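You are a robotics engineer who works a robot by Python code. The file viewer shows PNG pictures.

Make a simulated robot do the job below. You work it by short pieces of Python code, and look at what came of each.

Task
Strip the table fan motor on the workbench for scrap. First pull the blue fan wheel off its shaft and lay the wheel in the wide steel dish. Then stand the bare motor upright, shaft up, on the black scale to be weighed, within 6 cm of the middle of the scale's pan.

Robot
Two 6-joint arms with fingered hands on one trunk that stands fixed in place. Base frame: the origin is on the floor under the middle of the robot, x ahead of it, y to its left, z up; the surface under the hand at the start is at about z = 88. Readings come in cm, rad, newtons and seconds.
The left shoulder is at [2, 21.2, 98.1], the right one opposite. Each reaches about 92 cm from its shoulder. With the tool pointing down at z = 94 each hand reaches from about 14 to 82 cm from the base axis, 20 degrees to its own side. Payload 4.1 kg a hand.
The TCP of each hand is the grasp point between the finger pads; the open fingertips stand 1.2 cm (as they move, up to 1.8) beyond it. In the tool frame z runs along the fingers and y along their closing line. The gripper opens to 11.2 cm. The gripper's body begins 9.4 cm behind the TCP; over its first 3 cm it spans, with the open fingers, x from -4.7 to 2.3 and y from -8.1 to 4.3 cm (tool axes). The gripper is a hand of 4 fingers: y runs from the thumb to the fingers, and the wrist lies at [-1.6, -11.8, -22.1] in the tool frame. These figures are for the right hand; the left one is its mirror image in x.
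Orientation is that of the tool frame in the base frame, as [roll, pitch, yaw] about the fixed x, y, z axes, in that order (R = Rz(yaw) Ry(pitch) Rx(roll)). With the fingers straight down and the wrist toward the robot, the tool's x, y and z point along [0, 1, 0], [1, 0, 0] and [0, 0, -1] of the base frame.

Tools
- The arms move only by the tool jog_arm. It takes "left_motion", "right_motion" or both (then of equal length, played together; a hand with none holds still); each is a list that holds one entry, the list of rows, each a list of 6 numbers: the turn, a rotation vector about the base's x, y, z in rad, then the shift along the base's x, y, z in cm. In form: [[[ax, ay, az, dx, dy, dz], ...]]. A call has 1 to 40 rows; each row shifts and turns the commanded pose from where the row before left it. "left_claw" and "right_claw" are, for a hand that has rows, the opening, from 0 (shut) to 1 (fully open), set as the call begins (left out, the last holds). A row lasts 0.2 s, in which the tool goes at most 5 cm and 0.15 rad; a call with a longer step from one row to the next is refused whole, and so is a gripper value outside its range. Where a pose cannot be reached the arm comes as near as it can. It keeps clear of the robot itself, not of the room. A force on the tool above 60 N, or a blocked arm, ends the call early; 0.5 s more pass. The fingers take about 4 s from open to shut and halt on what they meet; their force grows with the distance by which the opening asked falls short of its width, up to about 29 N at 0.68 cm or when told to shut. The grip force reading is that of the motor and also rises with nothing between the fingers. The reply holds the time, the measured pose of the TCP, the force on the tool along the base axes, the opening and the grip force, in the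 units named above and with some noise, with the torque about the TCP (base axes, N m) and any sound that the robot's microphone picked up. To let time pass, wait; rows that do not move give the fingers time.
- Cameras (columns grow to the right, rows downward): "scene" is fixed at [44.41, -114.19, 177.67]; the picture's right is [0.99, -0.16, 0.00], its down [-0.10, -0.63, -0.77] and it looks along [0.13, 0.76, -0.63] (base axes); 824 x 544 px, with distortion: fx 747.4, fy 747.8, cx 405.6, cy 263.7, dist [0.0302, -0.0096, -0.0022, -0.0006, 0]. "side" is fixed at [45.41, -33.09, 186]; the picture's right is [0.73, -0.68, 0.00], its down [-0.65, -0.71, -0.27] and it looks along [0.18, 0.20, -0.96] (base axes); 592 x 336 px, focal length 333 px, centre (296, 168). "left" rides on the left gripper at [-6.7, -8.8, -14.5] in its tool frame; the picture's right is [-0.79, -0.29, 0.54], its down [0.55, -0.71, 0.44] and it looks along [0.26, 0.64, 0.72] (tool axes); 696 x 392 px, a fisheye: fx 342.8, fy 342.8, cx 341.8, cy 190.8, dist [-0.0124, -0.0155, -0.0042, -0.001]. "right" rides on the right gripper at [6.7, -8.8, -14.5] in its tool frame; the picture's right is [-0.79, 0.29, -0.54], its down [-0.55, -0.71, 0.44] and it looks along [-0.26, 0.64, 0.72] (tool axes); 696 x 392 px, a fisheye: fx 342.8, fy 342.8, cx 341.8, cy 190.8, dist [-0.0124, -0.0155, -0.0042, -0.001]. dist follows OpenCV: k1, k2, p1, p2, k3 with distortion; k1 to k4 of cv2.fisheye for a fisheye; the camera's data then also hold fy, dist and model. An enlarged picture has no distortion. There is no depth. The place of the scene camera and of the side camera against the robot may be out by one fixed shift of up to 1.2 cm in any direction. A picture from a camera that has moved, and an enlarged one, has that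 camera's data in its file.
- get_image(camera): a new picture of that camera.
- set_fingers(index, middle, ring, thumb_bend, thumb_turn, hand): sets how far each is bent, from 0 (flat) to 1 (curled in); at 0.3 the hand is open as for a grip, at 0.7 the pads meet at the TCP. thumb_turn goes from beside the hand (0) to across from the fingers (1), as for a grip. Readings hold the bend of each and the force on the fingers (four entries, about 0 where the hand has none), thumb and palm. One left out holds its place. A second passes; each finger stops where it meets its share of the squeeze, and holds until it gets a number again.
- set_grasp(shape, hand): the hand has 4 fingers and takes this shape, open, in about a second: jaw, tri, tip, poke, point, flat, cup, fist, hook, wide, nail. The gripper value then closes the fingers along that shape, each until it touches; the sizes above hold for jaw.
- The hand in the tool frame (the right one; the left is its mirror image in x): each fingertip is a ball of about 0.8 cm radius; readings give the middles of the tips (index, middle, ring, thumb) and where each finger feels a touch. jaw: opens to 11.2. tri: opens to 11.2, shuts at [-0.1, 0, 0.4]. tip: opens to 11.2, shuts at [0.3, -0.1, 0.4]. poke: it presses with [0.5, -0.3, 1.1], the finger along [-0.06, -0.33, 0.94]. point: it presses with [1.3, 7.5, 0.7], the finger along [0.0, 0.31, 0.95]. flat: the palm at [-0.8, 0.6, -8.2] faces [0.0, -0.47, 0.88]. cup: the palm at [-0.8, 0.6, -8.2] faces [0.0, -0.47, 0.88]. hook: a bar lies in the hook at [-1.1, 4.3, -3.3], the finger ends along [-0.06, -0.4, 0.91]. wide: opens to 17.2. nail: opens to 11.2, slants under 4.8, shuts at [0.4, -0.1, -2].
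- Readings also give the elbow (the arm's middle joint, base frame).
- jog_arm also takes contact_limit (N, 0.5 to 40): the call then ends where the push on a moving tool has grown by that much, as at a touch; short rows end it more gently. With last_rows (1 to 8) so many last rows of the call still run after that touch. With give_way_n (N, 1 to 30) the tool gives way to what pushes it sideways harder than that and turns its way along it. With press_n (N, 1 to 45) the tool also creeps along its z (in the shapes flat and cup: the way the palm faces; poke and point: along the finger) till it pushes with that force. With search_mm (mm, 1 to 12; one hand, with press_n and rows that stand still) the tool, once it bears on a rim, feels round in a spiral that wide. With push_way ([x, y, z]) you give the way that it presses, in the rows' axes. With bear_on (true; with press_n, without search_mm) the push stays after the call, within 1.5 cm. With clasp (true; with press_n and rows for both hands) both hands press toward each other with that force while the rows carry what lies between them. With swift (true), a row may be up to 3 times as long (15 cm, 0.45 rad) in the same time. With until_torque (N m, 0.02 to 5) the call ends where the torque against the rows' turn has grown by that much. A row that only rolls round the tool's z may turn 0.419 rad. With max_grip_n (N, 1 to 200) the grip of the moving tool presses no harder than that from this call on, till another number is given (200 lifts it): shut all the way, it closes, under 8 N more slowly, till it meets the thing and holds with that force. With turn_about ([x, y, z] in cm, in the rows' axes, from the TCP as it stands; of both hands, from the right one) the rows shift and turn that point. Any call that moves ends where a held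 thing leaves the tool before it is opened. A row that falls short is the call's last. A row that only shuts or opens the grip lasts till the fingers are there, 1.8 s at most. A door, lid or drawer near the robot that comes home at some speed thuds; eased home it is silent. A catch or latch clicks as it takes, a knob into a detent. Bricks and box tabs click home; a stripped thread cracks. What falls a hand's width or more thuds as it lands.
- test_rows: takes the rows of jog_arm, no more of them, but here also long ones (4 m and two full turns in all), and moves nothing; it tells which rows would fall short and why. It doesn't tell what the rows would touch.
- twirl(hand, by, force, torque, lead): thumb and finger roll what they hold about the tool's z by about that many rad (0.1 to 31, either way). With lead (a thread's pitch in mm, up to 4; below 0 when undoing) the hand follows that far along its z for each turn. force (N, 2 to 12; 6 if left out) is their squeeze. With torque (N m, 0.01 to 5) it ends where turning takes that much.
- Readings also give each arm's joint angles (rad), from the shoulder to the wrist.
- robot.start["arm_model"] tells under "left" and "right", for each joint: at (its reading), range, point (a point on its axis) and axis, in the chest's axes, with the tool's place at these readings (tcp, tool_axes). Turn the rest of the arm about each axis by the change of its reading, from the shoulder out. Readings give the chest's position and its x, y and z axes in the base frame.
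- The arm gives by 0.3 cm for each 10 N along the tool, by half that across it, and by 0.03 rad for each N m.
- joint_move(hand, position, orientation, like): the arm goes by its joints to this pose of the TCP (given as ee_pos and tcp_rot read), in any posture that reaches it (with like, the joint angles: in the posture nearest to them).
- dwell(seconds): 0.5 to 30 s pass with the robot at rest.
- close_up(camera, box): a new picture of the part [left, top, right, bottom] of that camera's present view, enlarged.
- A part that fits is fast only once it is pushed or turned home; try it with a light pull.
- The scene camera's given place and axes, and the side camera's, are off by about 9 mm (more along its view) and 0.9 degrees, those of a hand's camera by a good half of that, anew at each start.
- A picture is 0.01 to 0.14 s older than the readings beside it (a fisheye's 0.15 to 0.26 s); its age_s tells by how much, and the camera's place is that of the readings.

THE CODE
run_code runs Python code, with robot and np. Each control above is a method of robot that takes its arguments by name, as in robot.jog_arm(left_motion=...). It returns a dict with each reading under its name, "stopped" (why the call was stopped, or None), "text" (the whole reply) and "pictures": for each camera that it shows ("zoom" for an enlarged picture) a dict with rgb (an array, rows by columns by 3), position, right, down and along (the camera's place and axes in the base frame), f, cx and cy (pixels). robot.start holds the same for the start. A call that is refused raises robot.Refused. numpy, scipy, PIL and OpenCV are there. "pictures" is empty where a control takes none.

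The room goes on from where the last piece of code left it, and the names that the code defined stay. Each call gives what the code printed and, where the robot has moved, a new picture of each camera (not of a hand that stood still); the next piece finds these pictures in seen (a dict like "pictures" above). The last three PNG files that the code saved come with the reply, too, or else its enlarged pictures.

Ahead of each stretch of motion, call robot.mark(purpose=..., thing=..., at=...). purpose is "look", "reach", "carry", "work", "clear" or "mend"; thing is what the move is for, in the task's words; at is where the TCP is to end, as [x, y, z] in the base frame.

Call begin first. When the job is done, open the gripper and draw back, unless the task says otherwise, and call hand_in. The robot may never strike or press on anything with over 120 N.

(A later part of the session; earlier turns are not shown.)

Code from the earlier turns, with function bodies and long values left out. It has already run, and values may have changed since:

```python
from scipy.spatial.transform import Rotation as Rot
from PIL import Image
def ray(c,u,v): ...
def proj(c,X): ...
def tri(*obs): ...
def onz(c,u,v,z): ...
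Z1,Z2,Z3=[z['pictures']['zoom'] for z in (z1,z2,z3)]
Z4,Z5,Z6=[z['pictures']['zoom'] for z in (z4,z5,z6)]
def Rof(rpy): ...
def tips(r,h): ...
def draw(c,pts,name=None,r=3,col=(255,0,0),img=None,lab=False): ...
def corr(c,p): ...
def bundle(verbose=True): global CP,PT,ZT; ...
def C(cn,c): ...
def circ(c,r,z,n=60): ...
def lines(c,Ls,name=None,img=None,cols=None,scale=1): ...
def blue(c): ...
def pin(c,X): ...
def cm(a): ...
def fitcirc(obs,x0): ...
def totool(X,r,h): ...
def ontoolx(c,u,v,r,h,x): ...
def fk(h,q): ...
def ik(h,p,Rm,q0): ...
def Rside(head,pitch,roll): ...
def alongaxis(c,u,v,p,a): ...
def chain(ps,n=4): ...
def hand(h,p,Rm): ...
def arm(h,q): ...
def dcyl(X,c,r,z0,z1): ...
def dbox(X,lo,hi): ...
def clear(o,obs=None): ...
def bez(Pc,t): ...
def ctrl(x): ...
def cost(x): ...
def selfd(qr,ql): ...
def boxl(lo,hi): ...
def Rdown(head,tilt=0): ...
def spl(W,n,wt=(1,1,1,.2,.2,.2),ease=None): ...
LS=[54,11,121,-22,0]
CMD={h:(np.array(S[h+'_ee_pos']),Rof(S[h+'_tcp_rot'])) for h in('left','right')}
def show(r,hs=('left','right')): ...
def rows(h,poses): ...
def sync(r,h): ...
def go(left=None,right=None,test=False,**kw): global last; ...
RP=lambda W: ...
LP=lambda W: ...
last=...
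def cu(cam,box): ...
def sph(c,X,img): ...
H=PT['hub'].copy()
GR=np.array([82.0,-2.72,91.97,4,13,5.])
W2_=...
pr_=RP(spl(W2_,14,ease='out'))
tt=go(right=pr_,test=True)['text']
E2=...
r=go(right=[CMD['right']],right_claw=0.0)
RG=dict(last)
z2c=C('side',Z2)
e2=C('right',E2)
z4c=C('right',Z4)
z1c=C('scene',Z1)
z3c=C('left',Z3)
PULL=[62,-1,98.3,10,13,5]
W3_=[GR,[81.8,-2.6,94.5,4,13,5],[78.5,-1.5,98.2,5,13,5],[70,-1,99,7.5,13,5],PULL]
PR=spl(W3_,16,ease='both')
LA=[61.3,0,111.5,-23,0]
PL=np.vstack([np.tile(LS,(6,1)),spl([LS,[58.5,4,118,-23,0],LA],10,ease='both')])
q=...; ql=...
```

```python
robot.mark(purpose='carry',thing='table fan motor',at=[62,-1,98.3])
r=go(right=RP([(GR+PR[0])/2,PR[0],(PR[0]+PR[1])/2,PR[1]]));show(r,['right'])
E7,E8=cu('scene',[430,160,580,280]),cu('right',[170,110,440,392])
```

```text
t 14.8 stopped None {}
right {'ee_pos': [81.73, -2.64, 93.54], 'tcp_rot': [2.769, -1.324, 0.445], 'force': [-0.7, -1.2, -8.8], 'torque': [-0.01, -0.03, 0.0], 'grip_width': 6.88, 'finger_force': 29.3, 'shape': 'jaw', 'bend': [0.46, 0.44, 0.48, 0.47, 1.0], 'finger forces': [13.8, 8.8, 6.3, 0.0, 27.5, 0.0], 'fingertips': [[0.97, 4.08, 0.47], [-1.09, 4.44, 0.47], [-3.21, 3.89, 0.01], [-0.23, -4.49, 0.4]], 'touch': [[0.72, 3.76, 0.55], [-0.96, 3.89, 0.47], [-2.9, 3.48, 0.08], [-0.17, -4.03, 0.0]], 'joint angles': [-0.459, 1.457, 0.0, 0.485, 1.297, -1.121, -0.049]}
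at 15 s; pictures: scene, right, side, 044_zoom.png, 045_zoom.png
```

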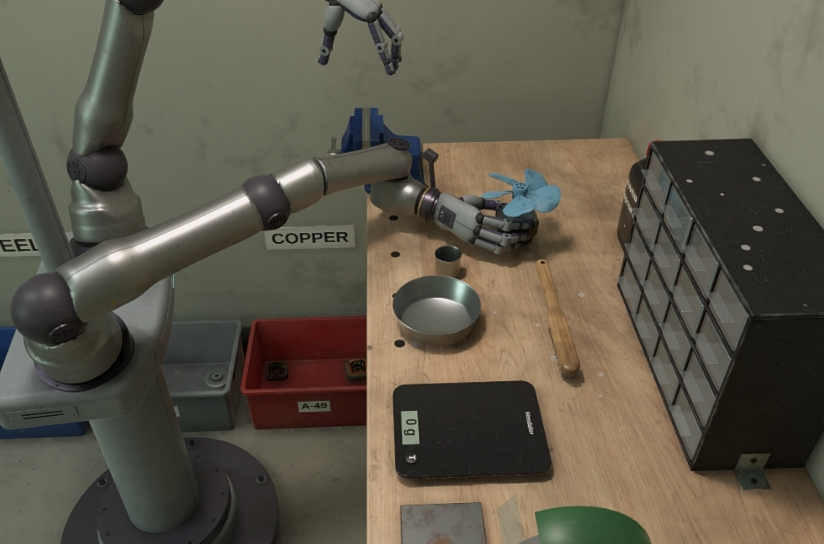

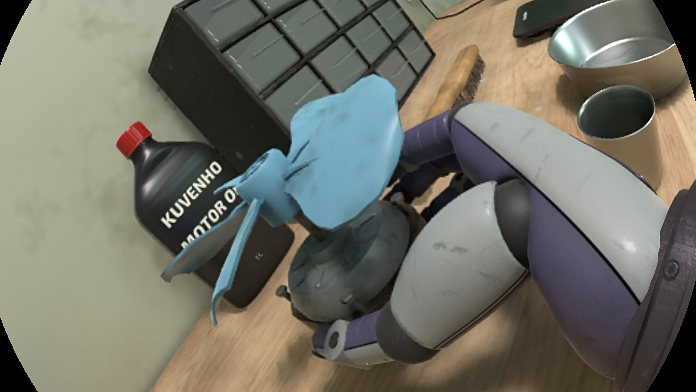

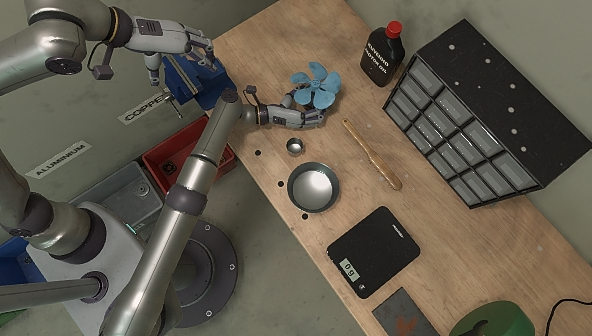

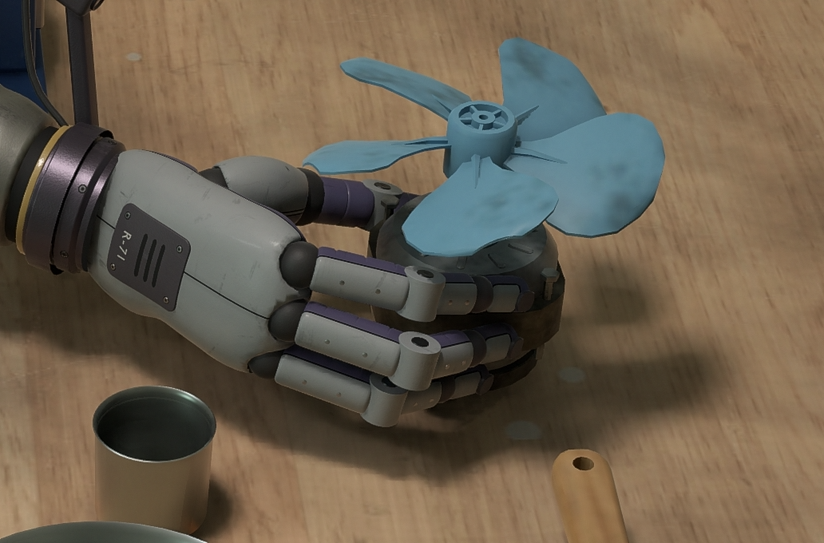

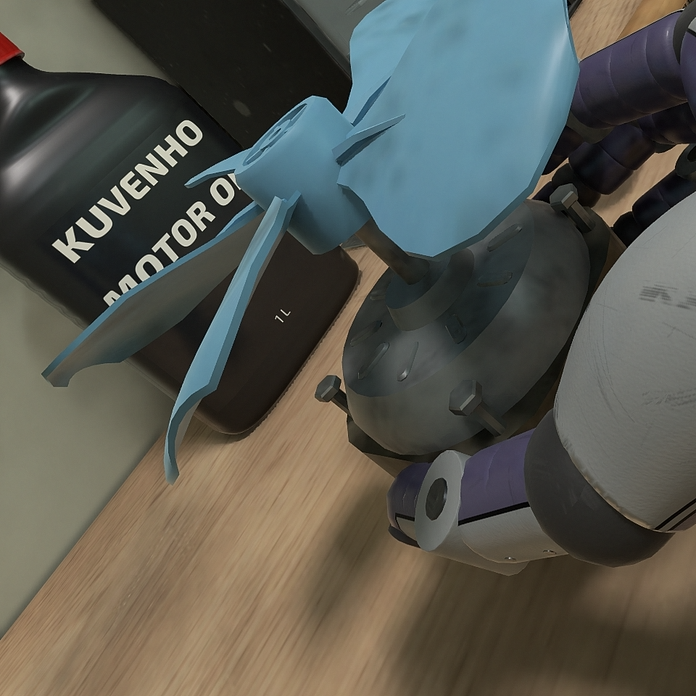

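```python
robot.mark(purpose='reach',thing='blue fan wheel',at=[62,-1,106])
r=robot.set_grasp(shape='tri',hand='left');show(r)
ok=abs(r['right_fingertips'][3][1]+4.49)<0.15 and r['right_force'][2]<-6
if ok:
    r=go(LP(PL[2:]),RP(PR[2:]),left_claw=0.36);show(r)
    F1,F2,F3=cu('scene',[350,90,490,240]),cu('right',[170,110,440,392]),cu('left',[270,150,510,370])
```

```text
t 15.7 stopped None {}
left {'ee_pos': [54.08, 11.02, 120.91], 'tcp_rot': [3.14, 0.002, 1.187], 'force': [-0.8, -0.4, 0.1], 'torque': [-0.02, -0.04, 0.0], 'grip_width': 11.18, 'finger_force': 0.0, 'shape': 'tri', 'bend': [0.3, 0.3, 0.9, 0.3, 0.97], 'finger forces': [0.0, 0.1, 0.0, 0.0, 0.0, 0.0], 'fingertips': [[-1.22, 6.28, 0.46], [1.08, 6.42, 0.37], [2.67, -1.94, -3.82], [-0.05, -6.41, 0.2]], 'joint angles': [-0.562, 0.405, 0.0, 1.093, -0.386, 1.18, 0.134]}
right {'ee_pos': [81.74, -2.64, 93.54], 'tcp_rot': [2.766, -1.326, 0.448], 'force': [-0.1, -0.2, -9.3], 'torque': [0.03, -0.03, 0.0], 'grip_width': 6.89, 'finger_force': 29.3, 'shape': 'jaw', 'bend': [0.46, 0.44, 0.49, 0.47, 0.99], 'finger forces': [14.4, 8.6, 5.7, 0.1, 27.0, 0.0], 'fingertips': [[0.97, 4.08, 0.47], [-1.09, 4.44, 0.47], [-3.18, 3.84, -0.02], [0.01, -4.57, 0.26]], 'touch': [[0.88, 3.73, 0.58], [-1.02, 3.94, 0.54], [-2.85, 3.43, 0.08], [-0.12, -4.14, 0.04]], 'joint angles': [-0.459, 1.457, 0.0, 0.485, 1.297, -1.121, -0.047]}
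t 18.9 stopped None {}
left {'ee_pos': [61.35, 0.02, 111.35], 'tcp_rot': [3.139, -0.001, 1.167], 'force': [0.6, 0.4, -0.2], 'torque': [0.01, 0.04, -0.02], 'grip_width': 3.95, 'finger_force': 0.1, 'shape': 'tri', 'bend': [0.56, 0.56, 0.94, 0.56, 1.0], 'finger forces': [0.0, 0.0, 0.1, 0.1, 0.0, 0.1], 'fingertips': [[-0.94, 2.75, 0.39], [1.14, 2.84, 0.39], [2.66, -2.11, -4.58], [-0.04, -2.88, 0.53]], 'joint angles': [-0.593, 0.698, 0.0, 1.019, -0.435, 0.991, 0.244]}
right {'ee_pos': [61.9, -1.03, 98.35], 'tcp_rot': [2.761, -1.329, 0.558], 'force': [1.2, -0.7, -8.8], 'torque': [-0.03, 0.0, 0.04], 'grip_width': 6.62, 'finger_force': 29.0, 'shape': 'jaw', 'bend': [0.46, 0.44, 0.49, 0.49, 0.99], 'finger forces': [15.3, 9.0, 5.7, 0.0, 27.8, 0.0], 'fingertips': [[1.03, 4.24, 0.56], [-1.09, 4.44, 0.47], [-3.18, 3.84, -0.02], [0.09, -4.48, 0.34]], 'touch': [[0.78, 3.69, 0.58], [-0.96, 3.87, 0.49], [-2.84, 3.4, 0.14], [-0.02, -3.92, 0.01]], 'joint angles': [-0.693, 0.967, 0.0, 1.637, 1.215, -1.412, 0.553]}
at 19 s; pictures: scene, right, left, side, 049_zoom.png, 050_zoom.png, 051_zoom.png
```

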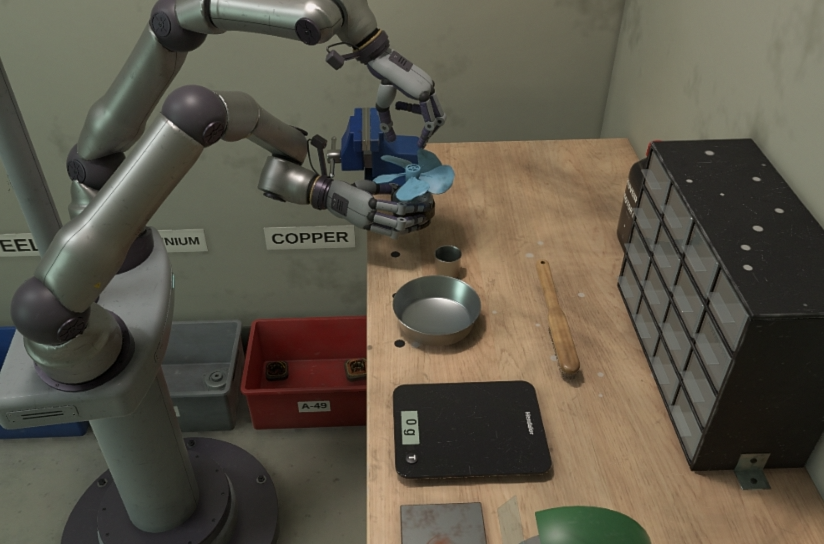

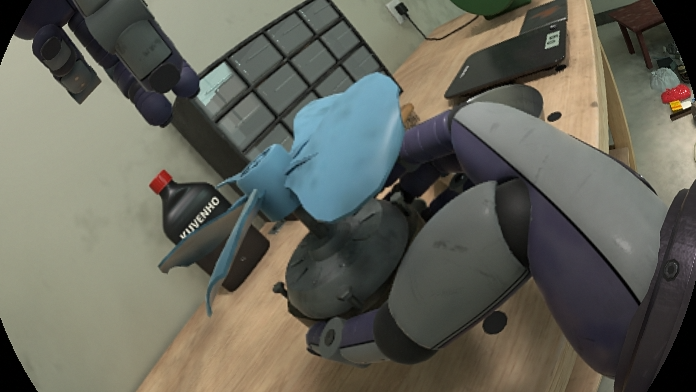

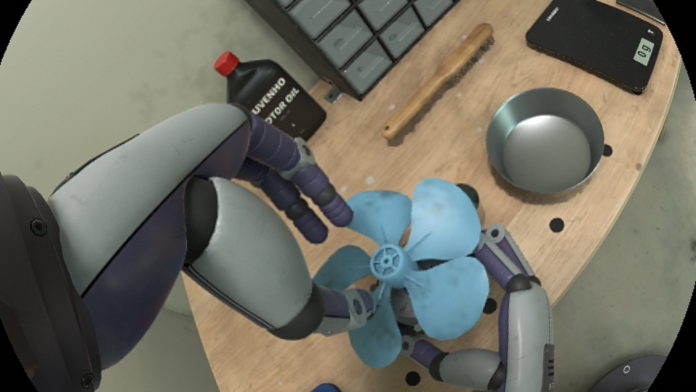

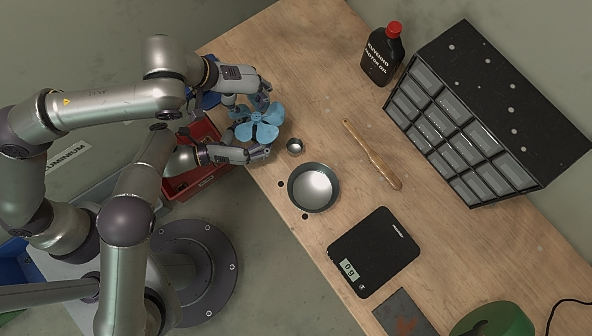

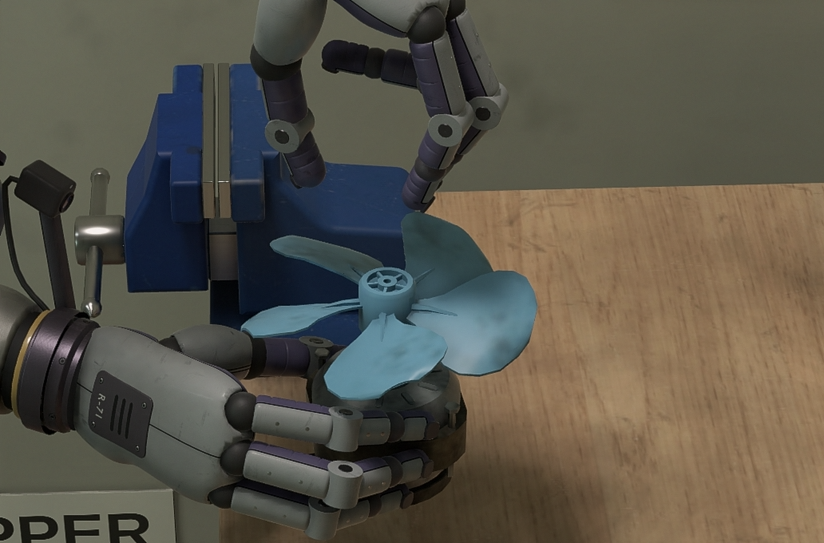

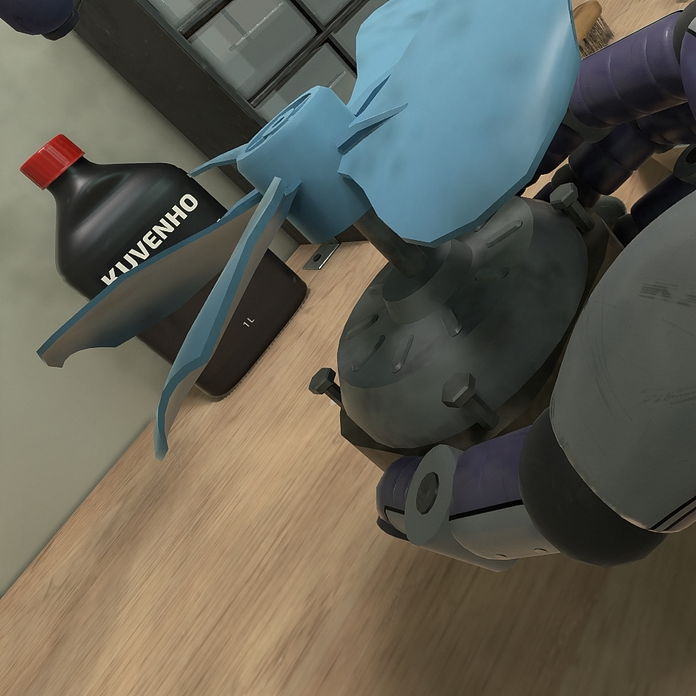

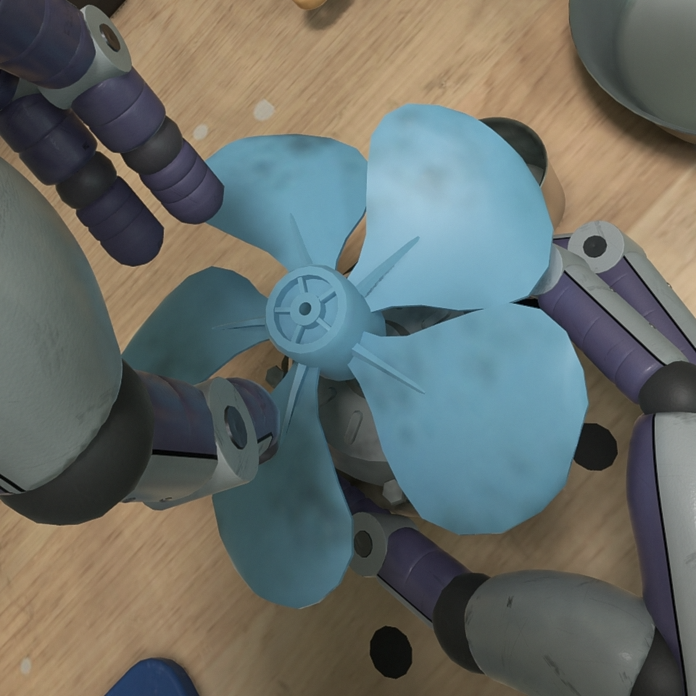

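```python
f1,f2,f3=C('scene',F1),C('right',F2),C('left',F3)
F4=cu('side',[215,75,315,165]);f4=C('side',F4)
H2,e=tri((f1,386,281),(f2,282,123),(f3,305,309));print(H2,e)
Rr=Rof(last['right_tcp_rot']);print('pred',np.array(last['right_ee_pos'])+Rr@[7.06,0.68,-1.46],'axis',Rr@Rof(RG['right_tcp_rot']).T@[0,0,1])
print('in left tool',totool(H2,last,'left'))
for u,v in [(291,214),(419,237),(424,392),(214,328)]:
    p=onz(f3,u,v,H2[2]-1.45)-H2;print(np.hypot(*p[:2]).round(2),(np.degrees(np.arctan2(p[1],p[0]))%72).round(1))
print('rib root',tri((f2,339,145),(f3,357,347))[0]-H2,'rib tip',tri((f2,407,104),(f3,424,392))[0]-H2)
TL=tips(last,'left');print(TL.round(2))
F5=cu('right',[20,0,330,250]);f5=C('right',F5)
for n,c in (('a',f1),('b',f5),('c',f3)):
    im=lines(c,[circ(H2,1.25,H2[2]),circ(H2,1.35,H2[2]-1.1),circ(H2,1.35,H2[2]-2.7)])
    Image.fromarray(sph(c,np.c_[TL,[.8]*4],im)).save(n+'.png')
```

```text
[ 62.25  -1.09 105.7 ] [0.09, 0.07, 0.15]
pred [ 62.05668075  -1.03711295 105.58968235] axis [-2.33320711e-03 -3.35655885e-05  9.99997278e-01]
in left tool [-0.67  1.25  5.65]
4.02 44.6
3.61 46.4
3.34 40.1
4.08 38.3
rib root [-1.24 -0.02 -1.08] rib tip [-3.58 -0.33 -0.97]
[[ 6.3510e+01 -1.9200e+00  1.1097e+02]
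 [ 6.4410e+01 -5.0000e-02  1.1097e+02]
 [ 6.0440e+01  3.3000e+00  1.1593e+02]
 [ 5.8690e+01  1.1100e+00  1.1081e+02]]
at 19 s; pictures: a.png, b.png, c.png
```

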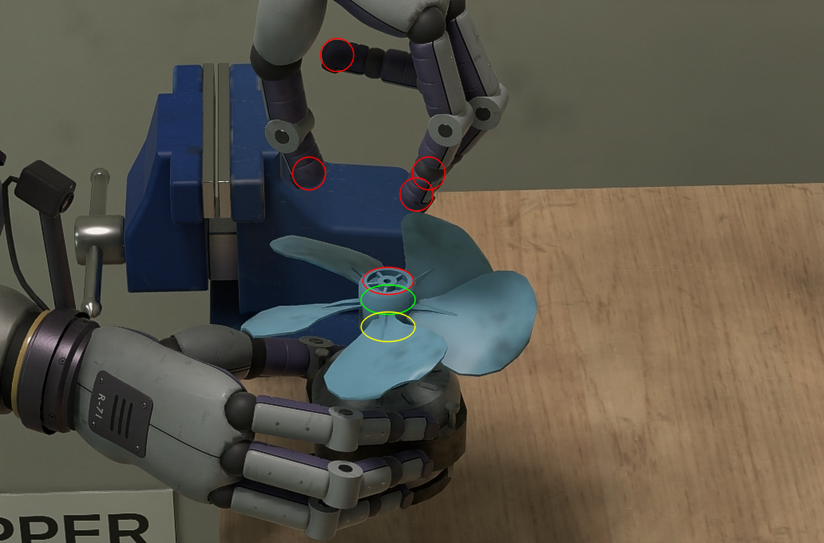

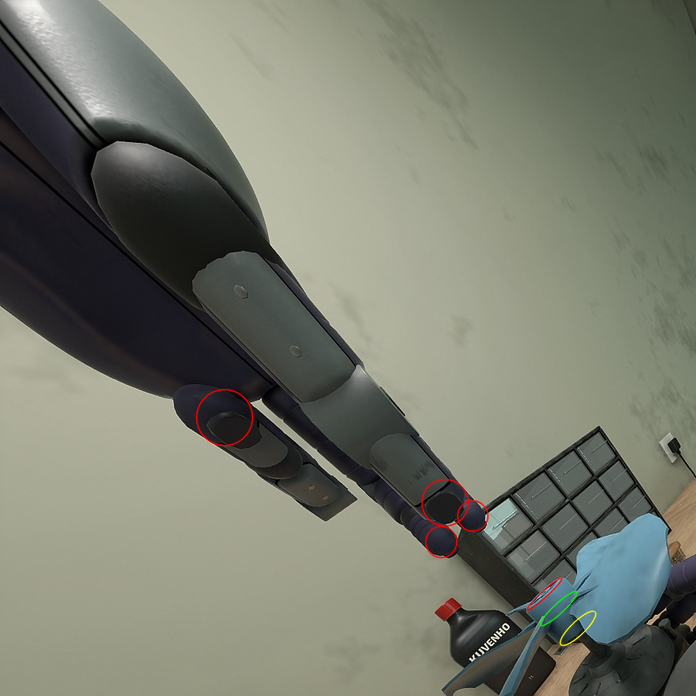

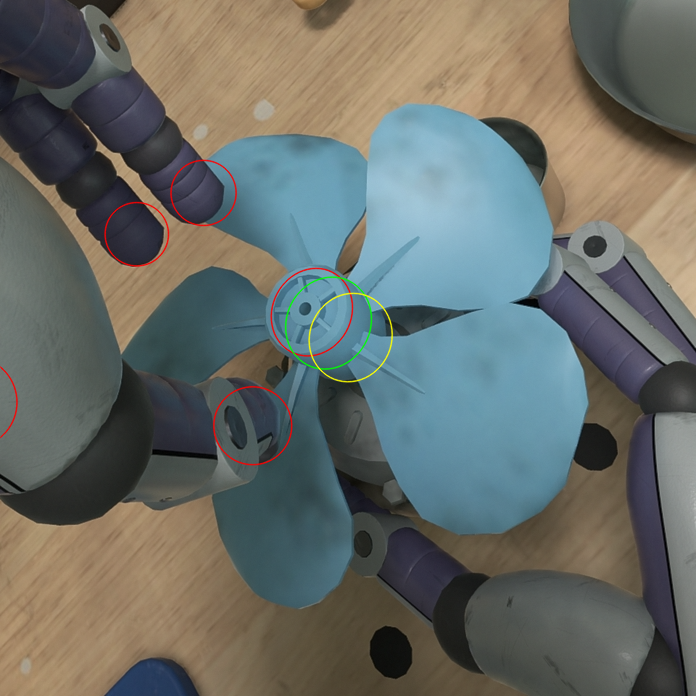

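```python
G1=cu('right',[215,70,365,220]);g1=C('right',G1)
Ls=[np.array([onz(f3,u+6,v+2,H2[2]+dz) for u,v in [(362,333),(385,337),(410,335),(440,323),(470,312),(505,305),(540,307)]]) for dz in(0,-0.5,-1.0)]
for L in Ls[1:2]:
    d=L-H2;print(np.hypot(d[:,0],d[:,1]).round(2),(np.degrees(np.arctan2(d[:,1],d[:,0]))%72).round())
im=lines(g1,Ls)
for L in Ls: im=draw(g1,L,img=im)
Image.fromarray(im).resize((1044,1044),Image.BICUBIC).save('a.png')
```

```text
[1.64 2.29 2.94 3.68 4.43 5.3  6.13] [53. 56. 61. 69.  1.  3.  2.]
at 19 s; pictures: a.png
```

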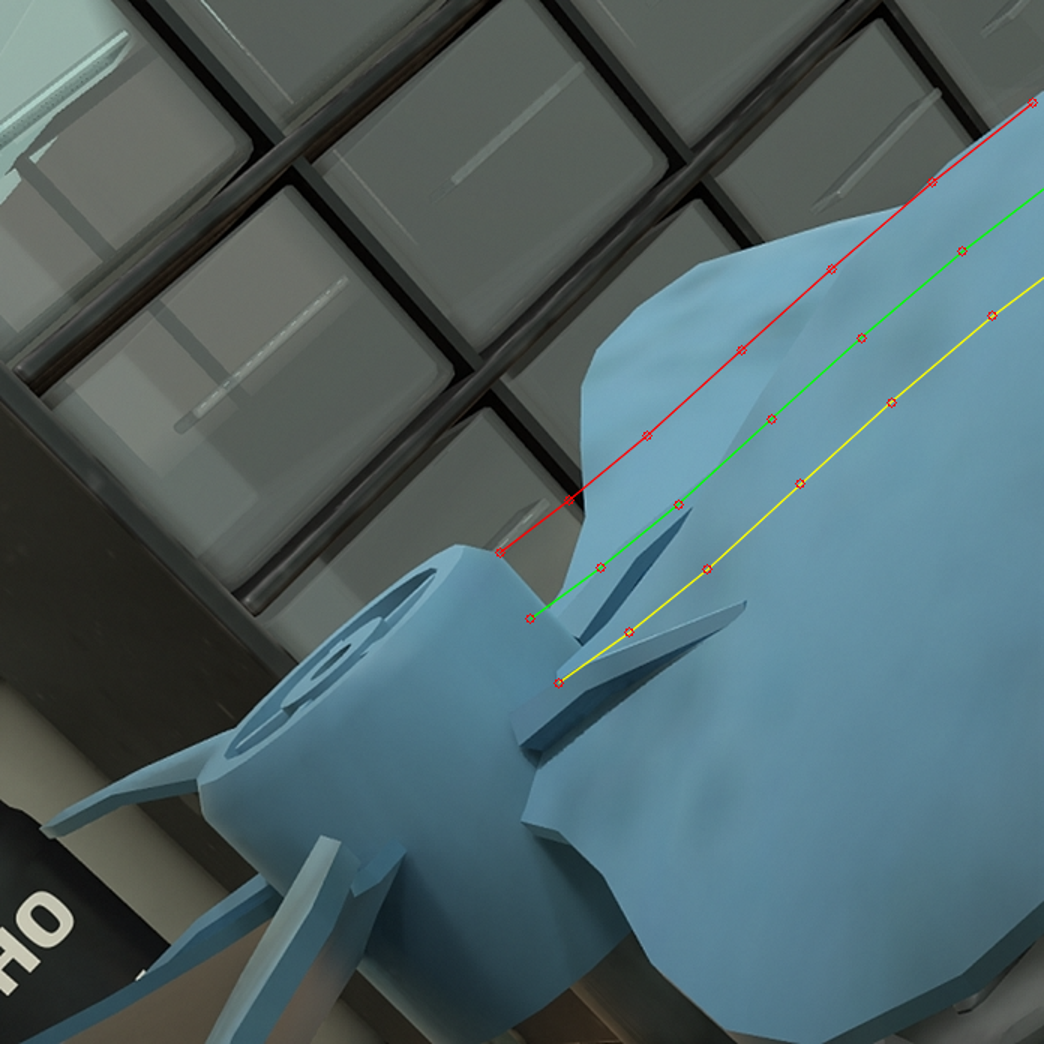

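```python
H2=np.array([62.15,-1.05,105.65]);Rl=Rdown(-23,0)
err=np.array(last['left_ee_pos'])-CMD['left'][0];print(err)
tg=H2-Rl@[0.05,0.08,0]+[0,0,-0.05]-err*0.7;print(tg)
robot.mark(purpose='reach',thing='blue fan wheel',at=[float(x) for x in tg.round(1)])
p0=CMD['left'][0]
P=[(np.r_[p0[:2]+(tg[:2]-p0[:2])*a,z],Rl) for a,z in((0.5,110.2),(0.85,108.8),(1,107.6),(1,106.8),(1,106.4),(1,106.1),(1,105.9),(1,tg[2]))]
r=go(left=P,left_claw=0.30,contact_limit=3);show(r);print(tips(r,'left').round(2))
G1,G2,G3=cu('scene',[365,125,475,215]),cu('right',[170,70,370,260]),cu('left',[260,170,420,310])
```

```text
[ 0.05  0.02 -0.15]
[ 62.02182306  -1.07876675 105.705     ]
t 22.4 stopped stopped in row 8 (left hand): the force on the tool changed by as much as was asked; the commanded pose now lies on the row's line, as far along as the tool got {}
left {'ee_pos': [62.17, -1.08, 106.12], 'tcp_rot': [3.137, 0.001, 1.167], 'force': [-0.8, -0.1, 0.6], 'torque': [0.01, -0.02, 0.01], 'grip_width': 3.41, 'finger_force': 0.1, 'shape': 'tri', 'bend': [0.58, 0.58, 0.94, 0.57, 1.0], 'finger forces': [0.0, 1.0, 0.0, 0.1, 0.0, 0.0], 'fingertips': [[-0.86, 2.49, 0.39], [1.14, 2.57, 0.42], [2.66, -2.11, -4.58], [-0.01, -2.56, 0.25]], 'touch': [None, [0.89, 2.52, 1.28], None, None], 'joint angles': [-0.571, 0.707, 0.0, 1.201, -0.492, 0.808, 0.328]}
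right {'ee_pos': [61.96, -1.12, 98.16], 'tcp_rot': [2.77, -1.328, 0.549], 'force': [0.7, -0.6, -10.7], 'torque': [0.01, 0.04, -0.03], 'grip_width': 6.61, 'finger_force': 29.5, 'shape': 'jaw', 'bend': [0.46, 0.44, 0.48, 0.49, 0.99], 'finger forces': [14.2, 9.2, 6.5, 0.0, 27.0, 0.0], 'fingertips': [[0.98, 4.07, 0.54], [-1.09, 4.44, 0.47], [-3.15, 3.86, 0.02], [-0.01, -4.5, 0.25]], 'touch': [[0.82, 3.68, 0.48], [-1.01, 3.9, 0.45], [-2.9, 3.53, 0.11], [-0.12, -4.05, 0.03]], 'joint angles': [-0.691, 0.969, 0.0, 1.637, 1.216, -1.412, 0.555]}
[[ 6.4120e+01 -2.8500e+00  1.0574e+02]
 [ 6.4980e+01 -1.0400e+00  1.0571e+02]
 [ 6.1260e+01  2.2100e+00  1.1069e+02]
 [ 5.9810e+01 -8.0000e-02  1.0586e+02]]
at 22 s; pictures: scene, left, side, 057_zoom.png, 058_zoom.png, 059_zoom.png
```

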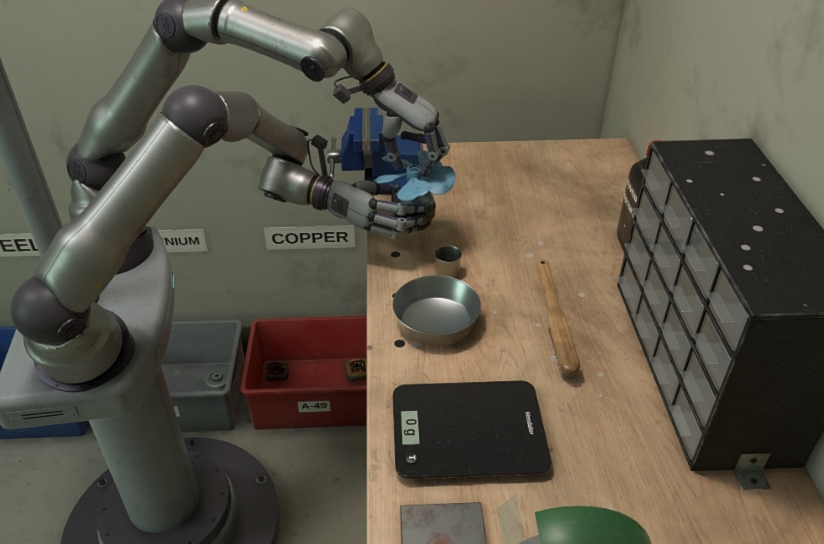

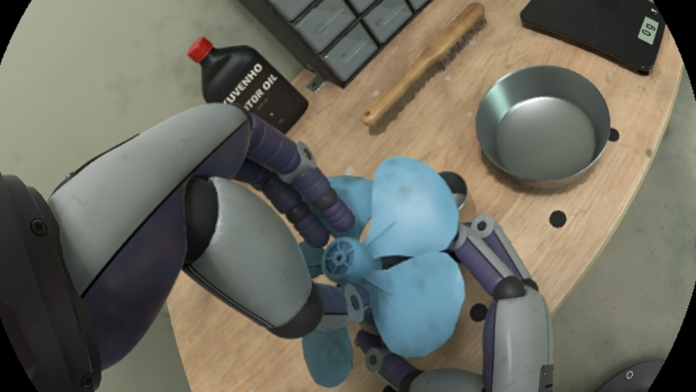

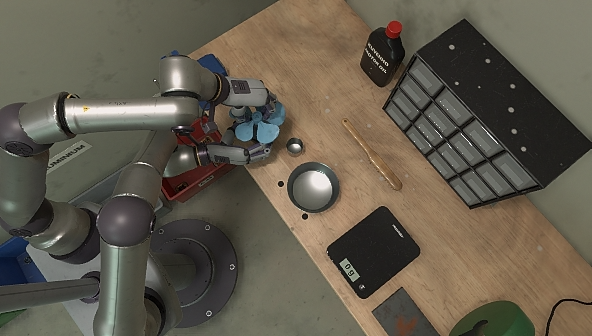

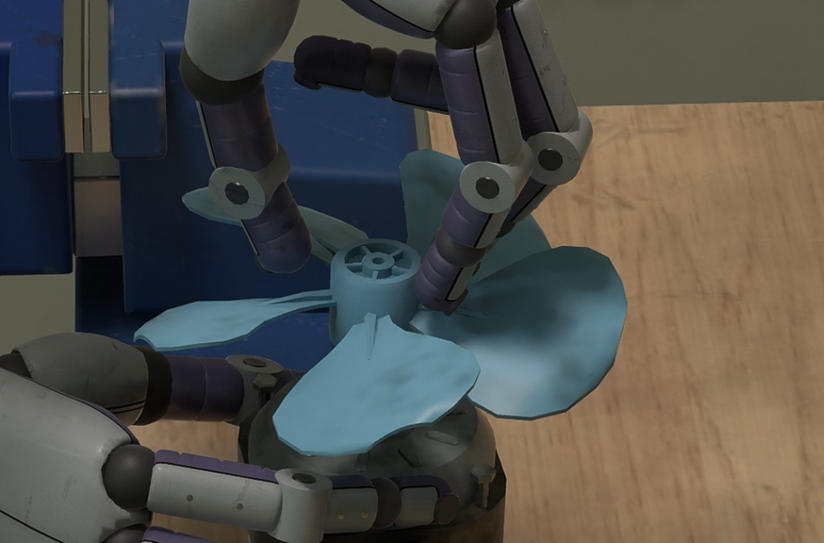

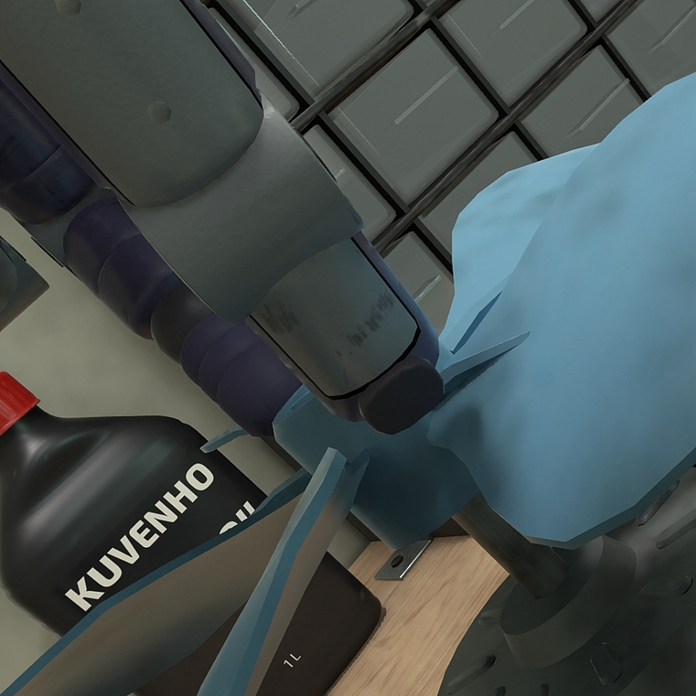

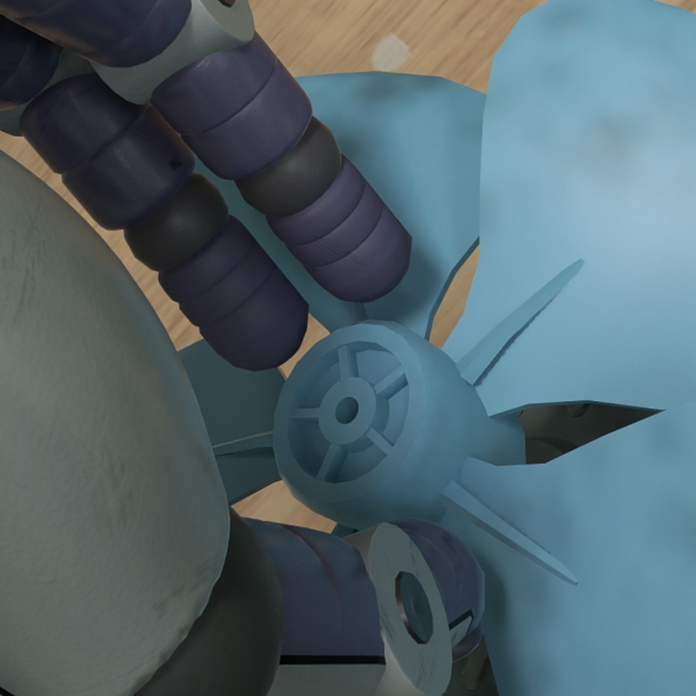

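```python
g1,g2,g3=C('scene',G1),C('right',G2),C('left',G3)
H3,e=tri((g1,379,261),(g3,347,410));print(H3,e,totool(H3,last,'left'))
print('pred',np.array(last['right_ee_pos'])+Rof(last['right_tcp_rot'])@[7.06,0.68,-1.46])
for n,o in dict(idx=[(g1,440,283),(g3,362,255)],mid=[(g2,252,388),(g3,255,316)],thumb=[(g1,285,246),(g3,425,585),(g2,362,352)],ribroot=[(g2,440,390),(g3,450,489),(g1,371,315)],ribtip=[(g2,528,333),(g3,577,583),(g1,372,360)]).items():
    X,e=tri(*o);d=X-H3;print(n,X,e,'r',np.hypot(*d[:2]).round(2),'ang',np.degrees(np.arctan2(d[1],d[0])).round(),'dz',d[2].round(2))
for X in list(tips(last,'left'))+[np.array(last['left_ee_pos'])+Rof(last['left_tcp_rot'])@last['left_touch'][1]]:
    d=X-H3;print('r',np.hypot(*d[:2]).round(2),'ang',np.degrees(np.arctan2(d[1],d[0])).round(),'dz',d[2].round(2))
```

```text
[ 62.56  -0.83 105.4 ] [0.06, 0.06] [0.38 0.26 0.72]
pred [ 62.13105386  -1.13664925 105.39934136]
idx [ 64.07  -2.57 105.52] [0.0, 0.0] r 2.3 ang -49.0 dz 0.12
mid [ 64.72  -0.85 105.85] [0.06, 0.06] r 2.16 ang -1.0 dz 0.45
thumb [ 5.9810e+01 -4.0000e-02  1.0574e+02] [0.07, 0.01, 0.08] r 2.86 ang 164.0 dz 0.34
ribroot [ 61.79  -1.25 104.  ] [0.41, 0.55, 0.45] r 0.88 ang -151.0 dz -1.4
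ribtip [ 60.73  -2.01 103.33] [1.0, 1.58, 1.45] r 2.18 ang -147.0 dz -2.07
r 2.55 ang -52.0 dz 0.34
r 2.43 ang -5.0 dz 0.31
r 3.31 ang 113.0 dz 5.29
r 2.85 ang 165.0 dz 0.46
r 2.32 ang -11.0 dz -0.55
at 22 s; pictures: none, as the robot has not moved
```

```python
print('before',tri((f1,386,281),(f3,305,309)),'now',H3)
print('ribroot before',tri((f2,339,145),(f3,357,347)),'now',tri((g2,440,385),(g3,450,489)))
print('ribtip before',tri((f2,407,104),(f3,424,392)),'now',tri((g2,528,333),(g3,577,583)))
print('blade tip before',tri((f1,242,329),(f3,586,415)))
for z in (105.3,105.45,105.6): print(z,onz(g1,379,261,z),onz(g3,347,410,z))
print('idx',onz(g1,440,283,105.74),onz(g3,362,255,105.74),'mid',onz(g3,255,316,105.71),'thumb',onz(g1,285,246,105.86))
print(tips(last,'left').round(2))
```

```text
before (array([ 62.27,  -1.06, 105.72]), [0.12, 0.12]) now [ 62.56  -0.83 105.4 ]
ribroot before (array([ 61.01,  -1.11, 104.62]), [0.01, 0.01]) now (array([ 60.96,  -1.02, 104.58]), [0.16, 0.16])
ribtip before (array([ 58.67,  -1.42, 104.73]), [0.08, 0.08]) now (array([ 58.73,  -1.24, 104.66]), [0.07, 0.07])
blade tip before (array([ 55.02,  -3.39, 105.17]), [0.31, 0.31])
105.3 [ 62.53  -0.74 105.3 ] [ 62.72  -0.79 105.3 ]
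105.45 [ 62.5   -0.98 105.45] [ 62.6   -0.82 105.45]
105.6 [ 62.46  -1.21 105.6 ] [ 62.49  -0.84 105.6 ]
idx [ 64.02  -2.9  105.74] [ 63.88  -2.59 105.74] mid [ 64.8   -0.88 105.71] thumb [ 59.76  -0.37 105.86]
[[ 6.4120e+01 -2.8500e+00  1.0574e+02]
 [ 6.4980e+01 -1.0400e+00  1.0571e+02]
 [ 6.1260e+01  2.2100e+00  1.1069e+02]
 [ 5.9810e+01 -8.0000e-02  1.0586e+02]]
at 22 s; pictures: none, as the robot has not moved
```

```python
p0=CMD['left'][0];print(p0)
xy=np.array([62.3,-1.03])
P=[(np.r_[(p0[:2]+xy)/2,106.15],Rdown(-18.5)),(np.r_[xy,106.05],Rdown(-14))]+[(np.r_[xy,z],Rdown(-14)) for z in (105.9,105.75,105.6,105.5,105.4)]
r=go(left=P,left_claw=0.268,contact_limit=3);show(r);print(tips(r,'left').round(2))
G1,G2,G3=cu('scene',[365,125,475,215]),cu('right',[170,70,370,260]),cu('left',[260,170,420,310])
```

```text
[ 62.17  -1.08 106.12]
t 24.5 stopped stopped in row 7 (left hand): the force on the tool changed by as much as was asked; the commanded pose now lies on the row's line, as far along as the tool got {}
left {'ee_pos': [62.17, -1.09, 105.76], 'tcp_rot': [-3.14, 0.004, 1.322], 'force': [0.0, -0.1, 1.0], 'torque': [0.01, 0.0, -0.01], 'grip_width': 2.98, 'finger_force': 0.1, 'shape': 'tri', 'bend': [0.59, 0.6, 0.94, 0.59, 1.0], 'finger forces': [0.7, 0.5, 0.0, 0.1, 0.1, 0.0], 'fingertips': [[-0.76, 2.29, 0.37], [1.15, 2.21, 0.37], [2.62, -2.06, -4.55], [-0.05, -2.3, 0.29]], 'touch': [[-0.38, 2.6, 1.31], [0.63, 2.71, 1.02], None, None], 'joint angles': [-0.588, 0.712, 0.0, 1.25, -0.635, 0.819, 0.588]}
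right {'ee_pos': [61.91, -1.0, 98.12], 'tcp_rot': [2.763, -1.327, 0.556], 'force': [-0.2, -0.4, -8.4], 'torque': [0.03, 0.03, 0.0], 'grip_width': 6.62, 'finger_force': 29.1, 'shape': 'jaw', 'bend': [0.46, 0.44, 0.48, 0.49, 0.99], 'finger forces': [13.9, 9.1, 6.4, 0.0, 26.9, 0.0], 'fingertips': [[0.98, 4.07, 0.54], [-1.09, 4.44, 0.47], [-3.15, 3.86, 0.02], [-0.01, -4.5, 0.25]], 'touch': [[0.81, 3.69, 0.53], [-0.99, 3.86, 0.5], [-2.85, 3.4, 0.17], [-0.07, -3.94, 0.09]], 'joint angles': [-0.691, 0.97, 0.0, 1.639, 1.216, -1.414, 0.557]}
[[ 64.2   -2.39 105.39]
 [ 64.59  -0.52 105.38]
 [ 60.83   1.97 110.3 ]
 [ 59.93  -0.57 105.47]]
at 25 s; pictures: scene, left, side, 062_zoom.png, 063_zoom.png, 064_zoom.png
```

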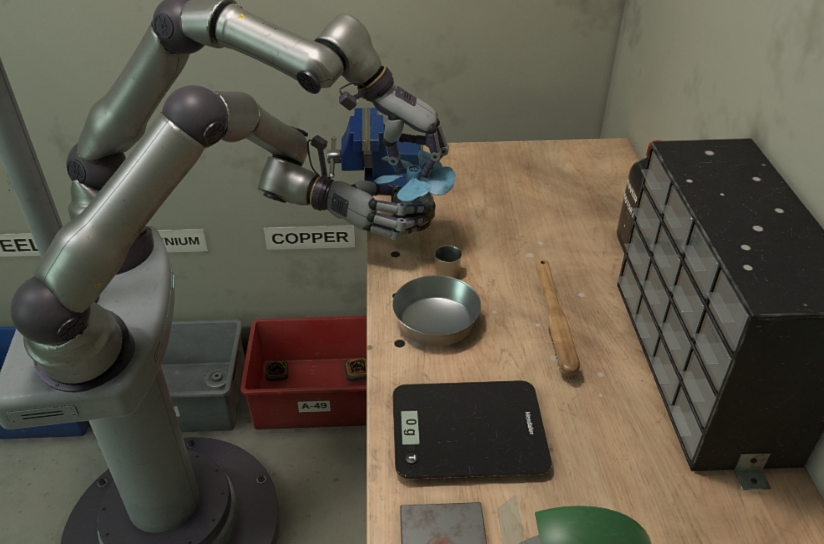

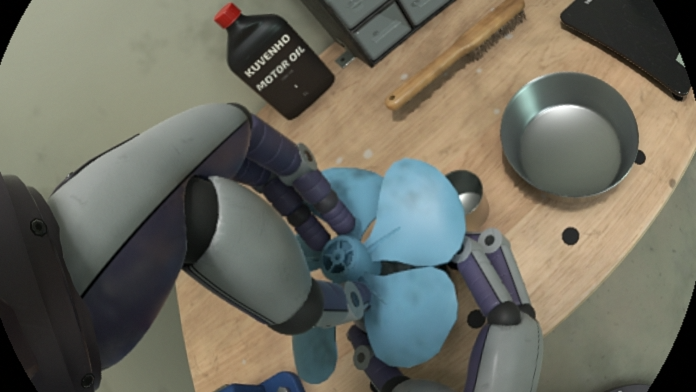

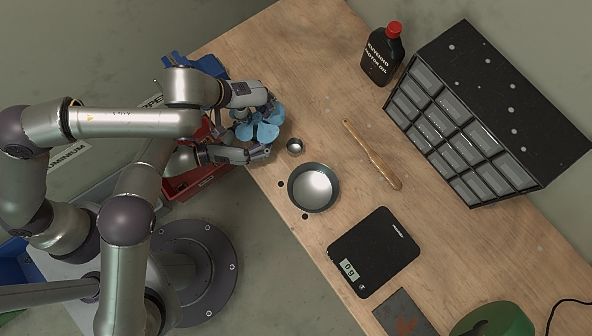

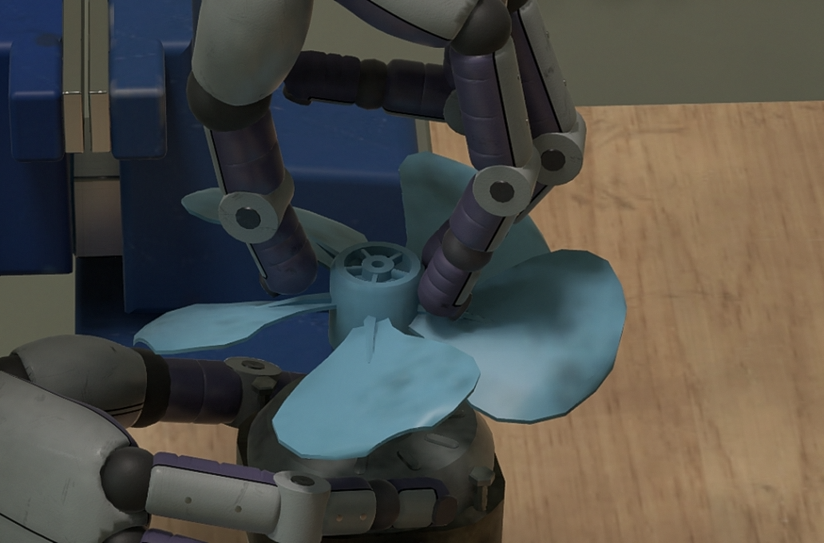

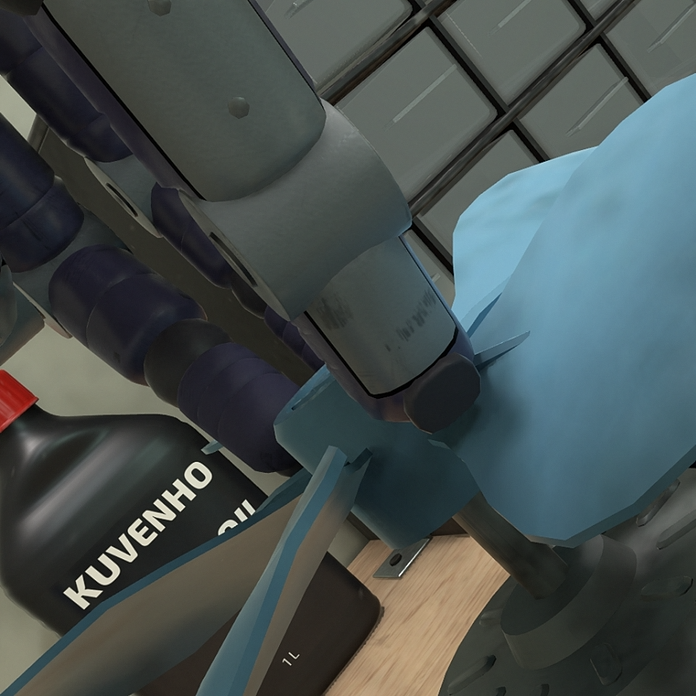

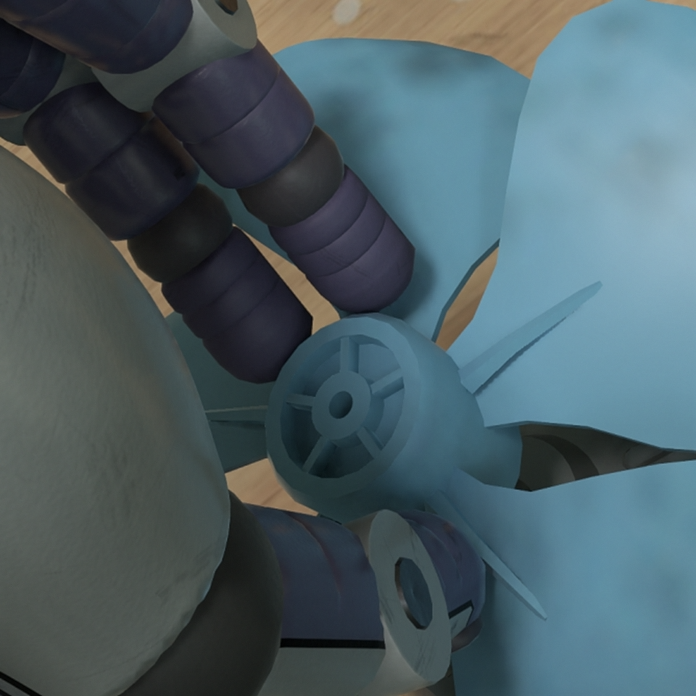

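```python
p0,R0=CMD['left']
piv=np.array([-0.38,2.6,1.31])
def lean(t,ro):
    R1=Rdown(-14,t)@Rot.from_euler('y',-ro,degrees=True).as_matrix()
    return (p0+R0@piv-R1@piv,R1)
P=[lean(2,2),lean(4,4)]
print((P[-1][0]+np.array(last['left_fingertips'])@P[-1][1].T).round(2))
r=go(left=P);show(r);print(tips(r,'left').round(2))
r=go(left=[CMD['left']],left_claw=0.0);show(r);print(tips(r,'left').round(2))
G1,G2,G3=cu('scene',[365,125,475,215]),cu('right',[170,70,370,260]),cu('left',[260,170,420,310])
```

```text
[[ 64.15  -2.32 105.39]
 [ 64.54  -0.45 105.25]
 [ 60.52   2.42 109.75]
 [ 59.88  -0.52 105.1 ]]
t 25.4 stopped None {}
left {'ee_pos': [62.08, -0.81, 105.46], 'tcp_rot': [3.073, 0.063, 1.33], 'force': [0.3, -0.4, 1.9], 'torque': [-0.03, 0.01, -0.03], 'grip_width': 2.98, 'finger_force': 0.0, 'shape': 'tri', 'bend': [0.59, 0.6, 0.94, 0.59, 1.0], 'finger forces': [0.7, 0.0, 0.0, 0.0, 1.1, 0.0], 'fingertips': [[-0.76, 2.29, 0.37], [1.15, 2.21, 0.37], [2.62, -2.06, -4.55], [-0.05, -2.3, 0.29]], 'touch': [[-0.39, 2.41, 1.05], None, None, [-0.4, -2.81, 1.44]], 'joint angles': [-0.567, 0.646, 0.0, 1.405, -0.698, 0.653, 0.698]}
right {'ee_pos': [61.99, -0.96, 98.08], 'tcp_rot': [2.762, -1.327, 0.56], 'force': [0.8, 0.8, -10.9], 'torque': [-0.05, 0.02, -0.02], 'grip_width': 6.77, 'finger_force': 29.0, 'shape': 'jaw', 'bend': [0.46, 0.45, 0.49, 0.49, 0.99], 'finger forces': [13.0, 9.1, 4.1, 0.0, 26.9, 0.0], 'fingertips': [[0.98, 4.07, 0.54], [-1.15, 4.33, 0.47], [-3.22, 3.66, -0.03], [0.08, -4.52, 0.3]], 'touch': [[0.81, 3.59, 0.51], [-0.97, 3.75, 0.5], [-2.99, 3.3, 0.16], [0.01, -4.13, 0.03]], 'joint angles': [-0.691, 0.972, 0.0, 1.639, 1.215, -1.414, 0.559]}
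[[ 64.14  -2.11 105.3 ]
 [ 64.52  -0.24 105.17]
 [ 60.47   2.56 109.68]
 [ 59.85  -0.34 105.02]]
t 26.7 stopped None {}
left {'ee_pos': [62.08, -0.94, 105.41], 'tcp_rot': [3.073, 0.065, 1.33], 'force': [0.0, -0.7, -0.1], 'mean force': [0.32, -0.83, 0.68], 'torque': [-0.04, -0.01, -0.01], 'grip_width': 1.84, 'finger_force': 28.7, 'shape': 'tri', 'bend': [0.61, 0.65, 0.99, 0.63, 1.0], 'finger forces': [15.0, 10.1, 0.1, 0.0, 25.0, 0.0], 'fingertips': [[-0.85, 2.03, 0.48], [1.05, 1.6, 0.38], [2.68, -2.39, -5.47], [0.06, -1.77, 0.36]], 'touch': [[-0.73, 1.62, 0.5], [0.84, 1.23, 0.42], None, [-0.05, -1.09, 0.26]], 'joint angles': [-0.565, 0.646, 0.0, 1.408, -0.702, 0.649, 0.7]}
right {'ee_pos': [61.91, -0.93, 98.21], 'tcp_rot': [2.755, -1.328, 0.567], 'force': [0.4, 1.9, -7.5], 'mean force': [-0.27, 1.01, -9.73], 'torque': [-0.03, 0.03, 0.02], 'grip_width': 6.76, 'finger_force': 28.4, 'shape': 'jaw', 'bend': [0.47, 0.45, 0.49, 0.48, 0.99], 'finger forces': [12.7, 10.0, 4.0, 0.0, 26.2, 0.1], 'fingertips': [[1.02, 3.98, 0.57], [-1.15, 4.33, 0.47], [-3.22, 3.66, -0.03], [-0.02, -4.52, 0.39]], 'touch': [[0.69, 3.53, 0.51], [-1.02, 3.75, 0.5], [-2.94, 3.26, 0.22], [-0.18, -4.06, 0.02]], 'joint angles': [-0.693, 0.972, 0.0, 1.639, 1.215, -1.414, 0.557]}
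[[ 63.87  -2.28 105.13]
 [ 63.9   -0.33 105.07]
 [ 60.12   2.65 110.52]
 [ 60.4   -0.5  104.93]]
at 27 s; pictures: scene, left, side, 068_zoom.png, 069_zoom.png, 070_zoom.png
```

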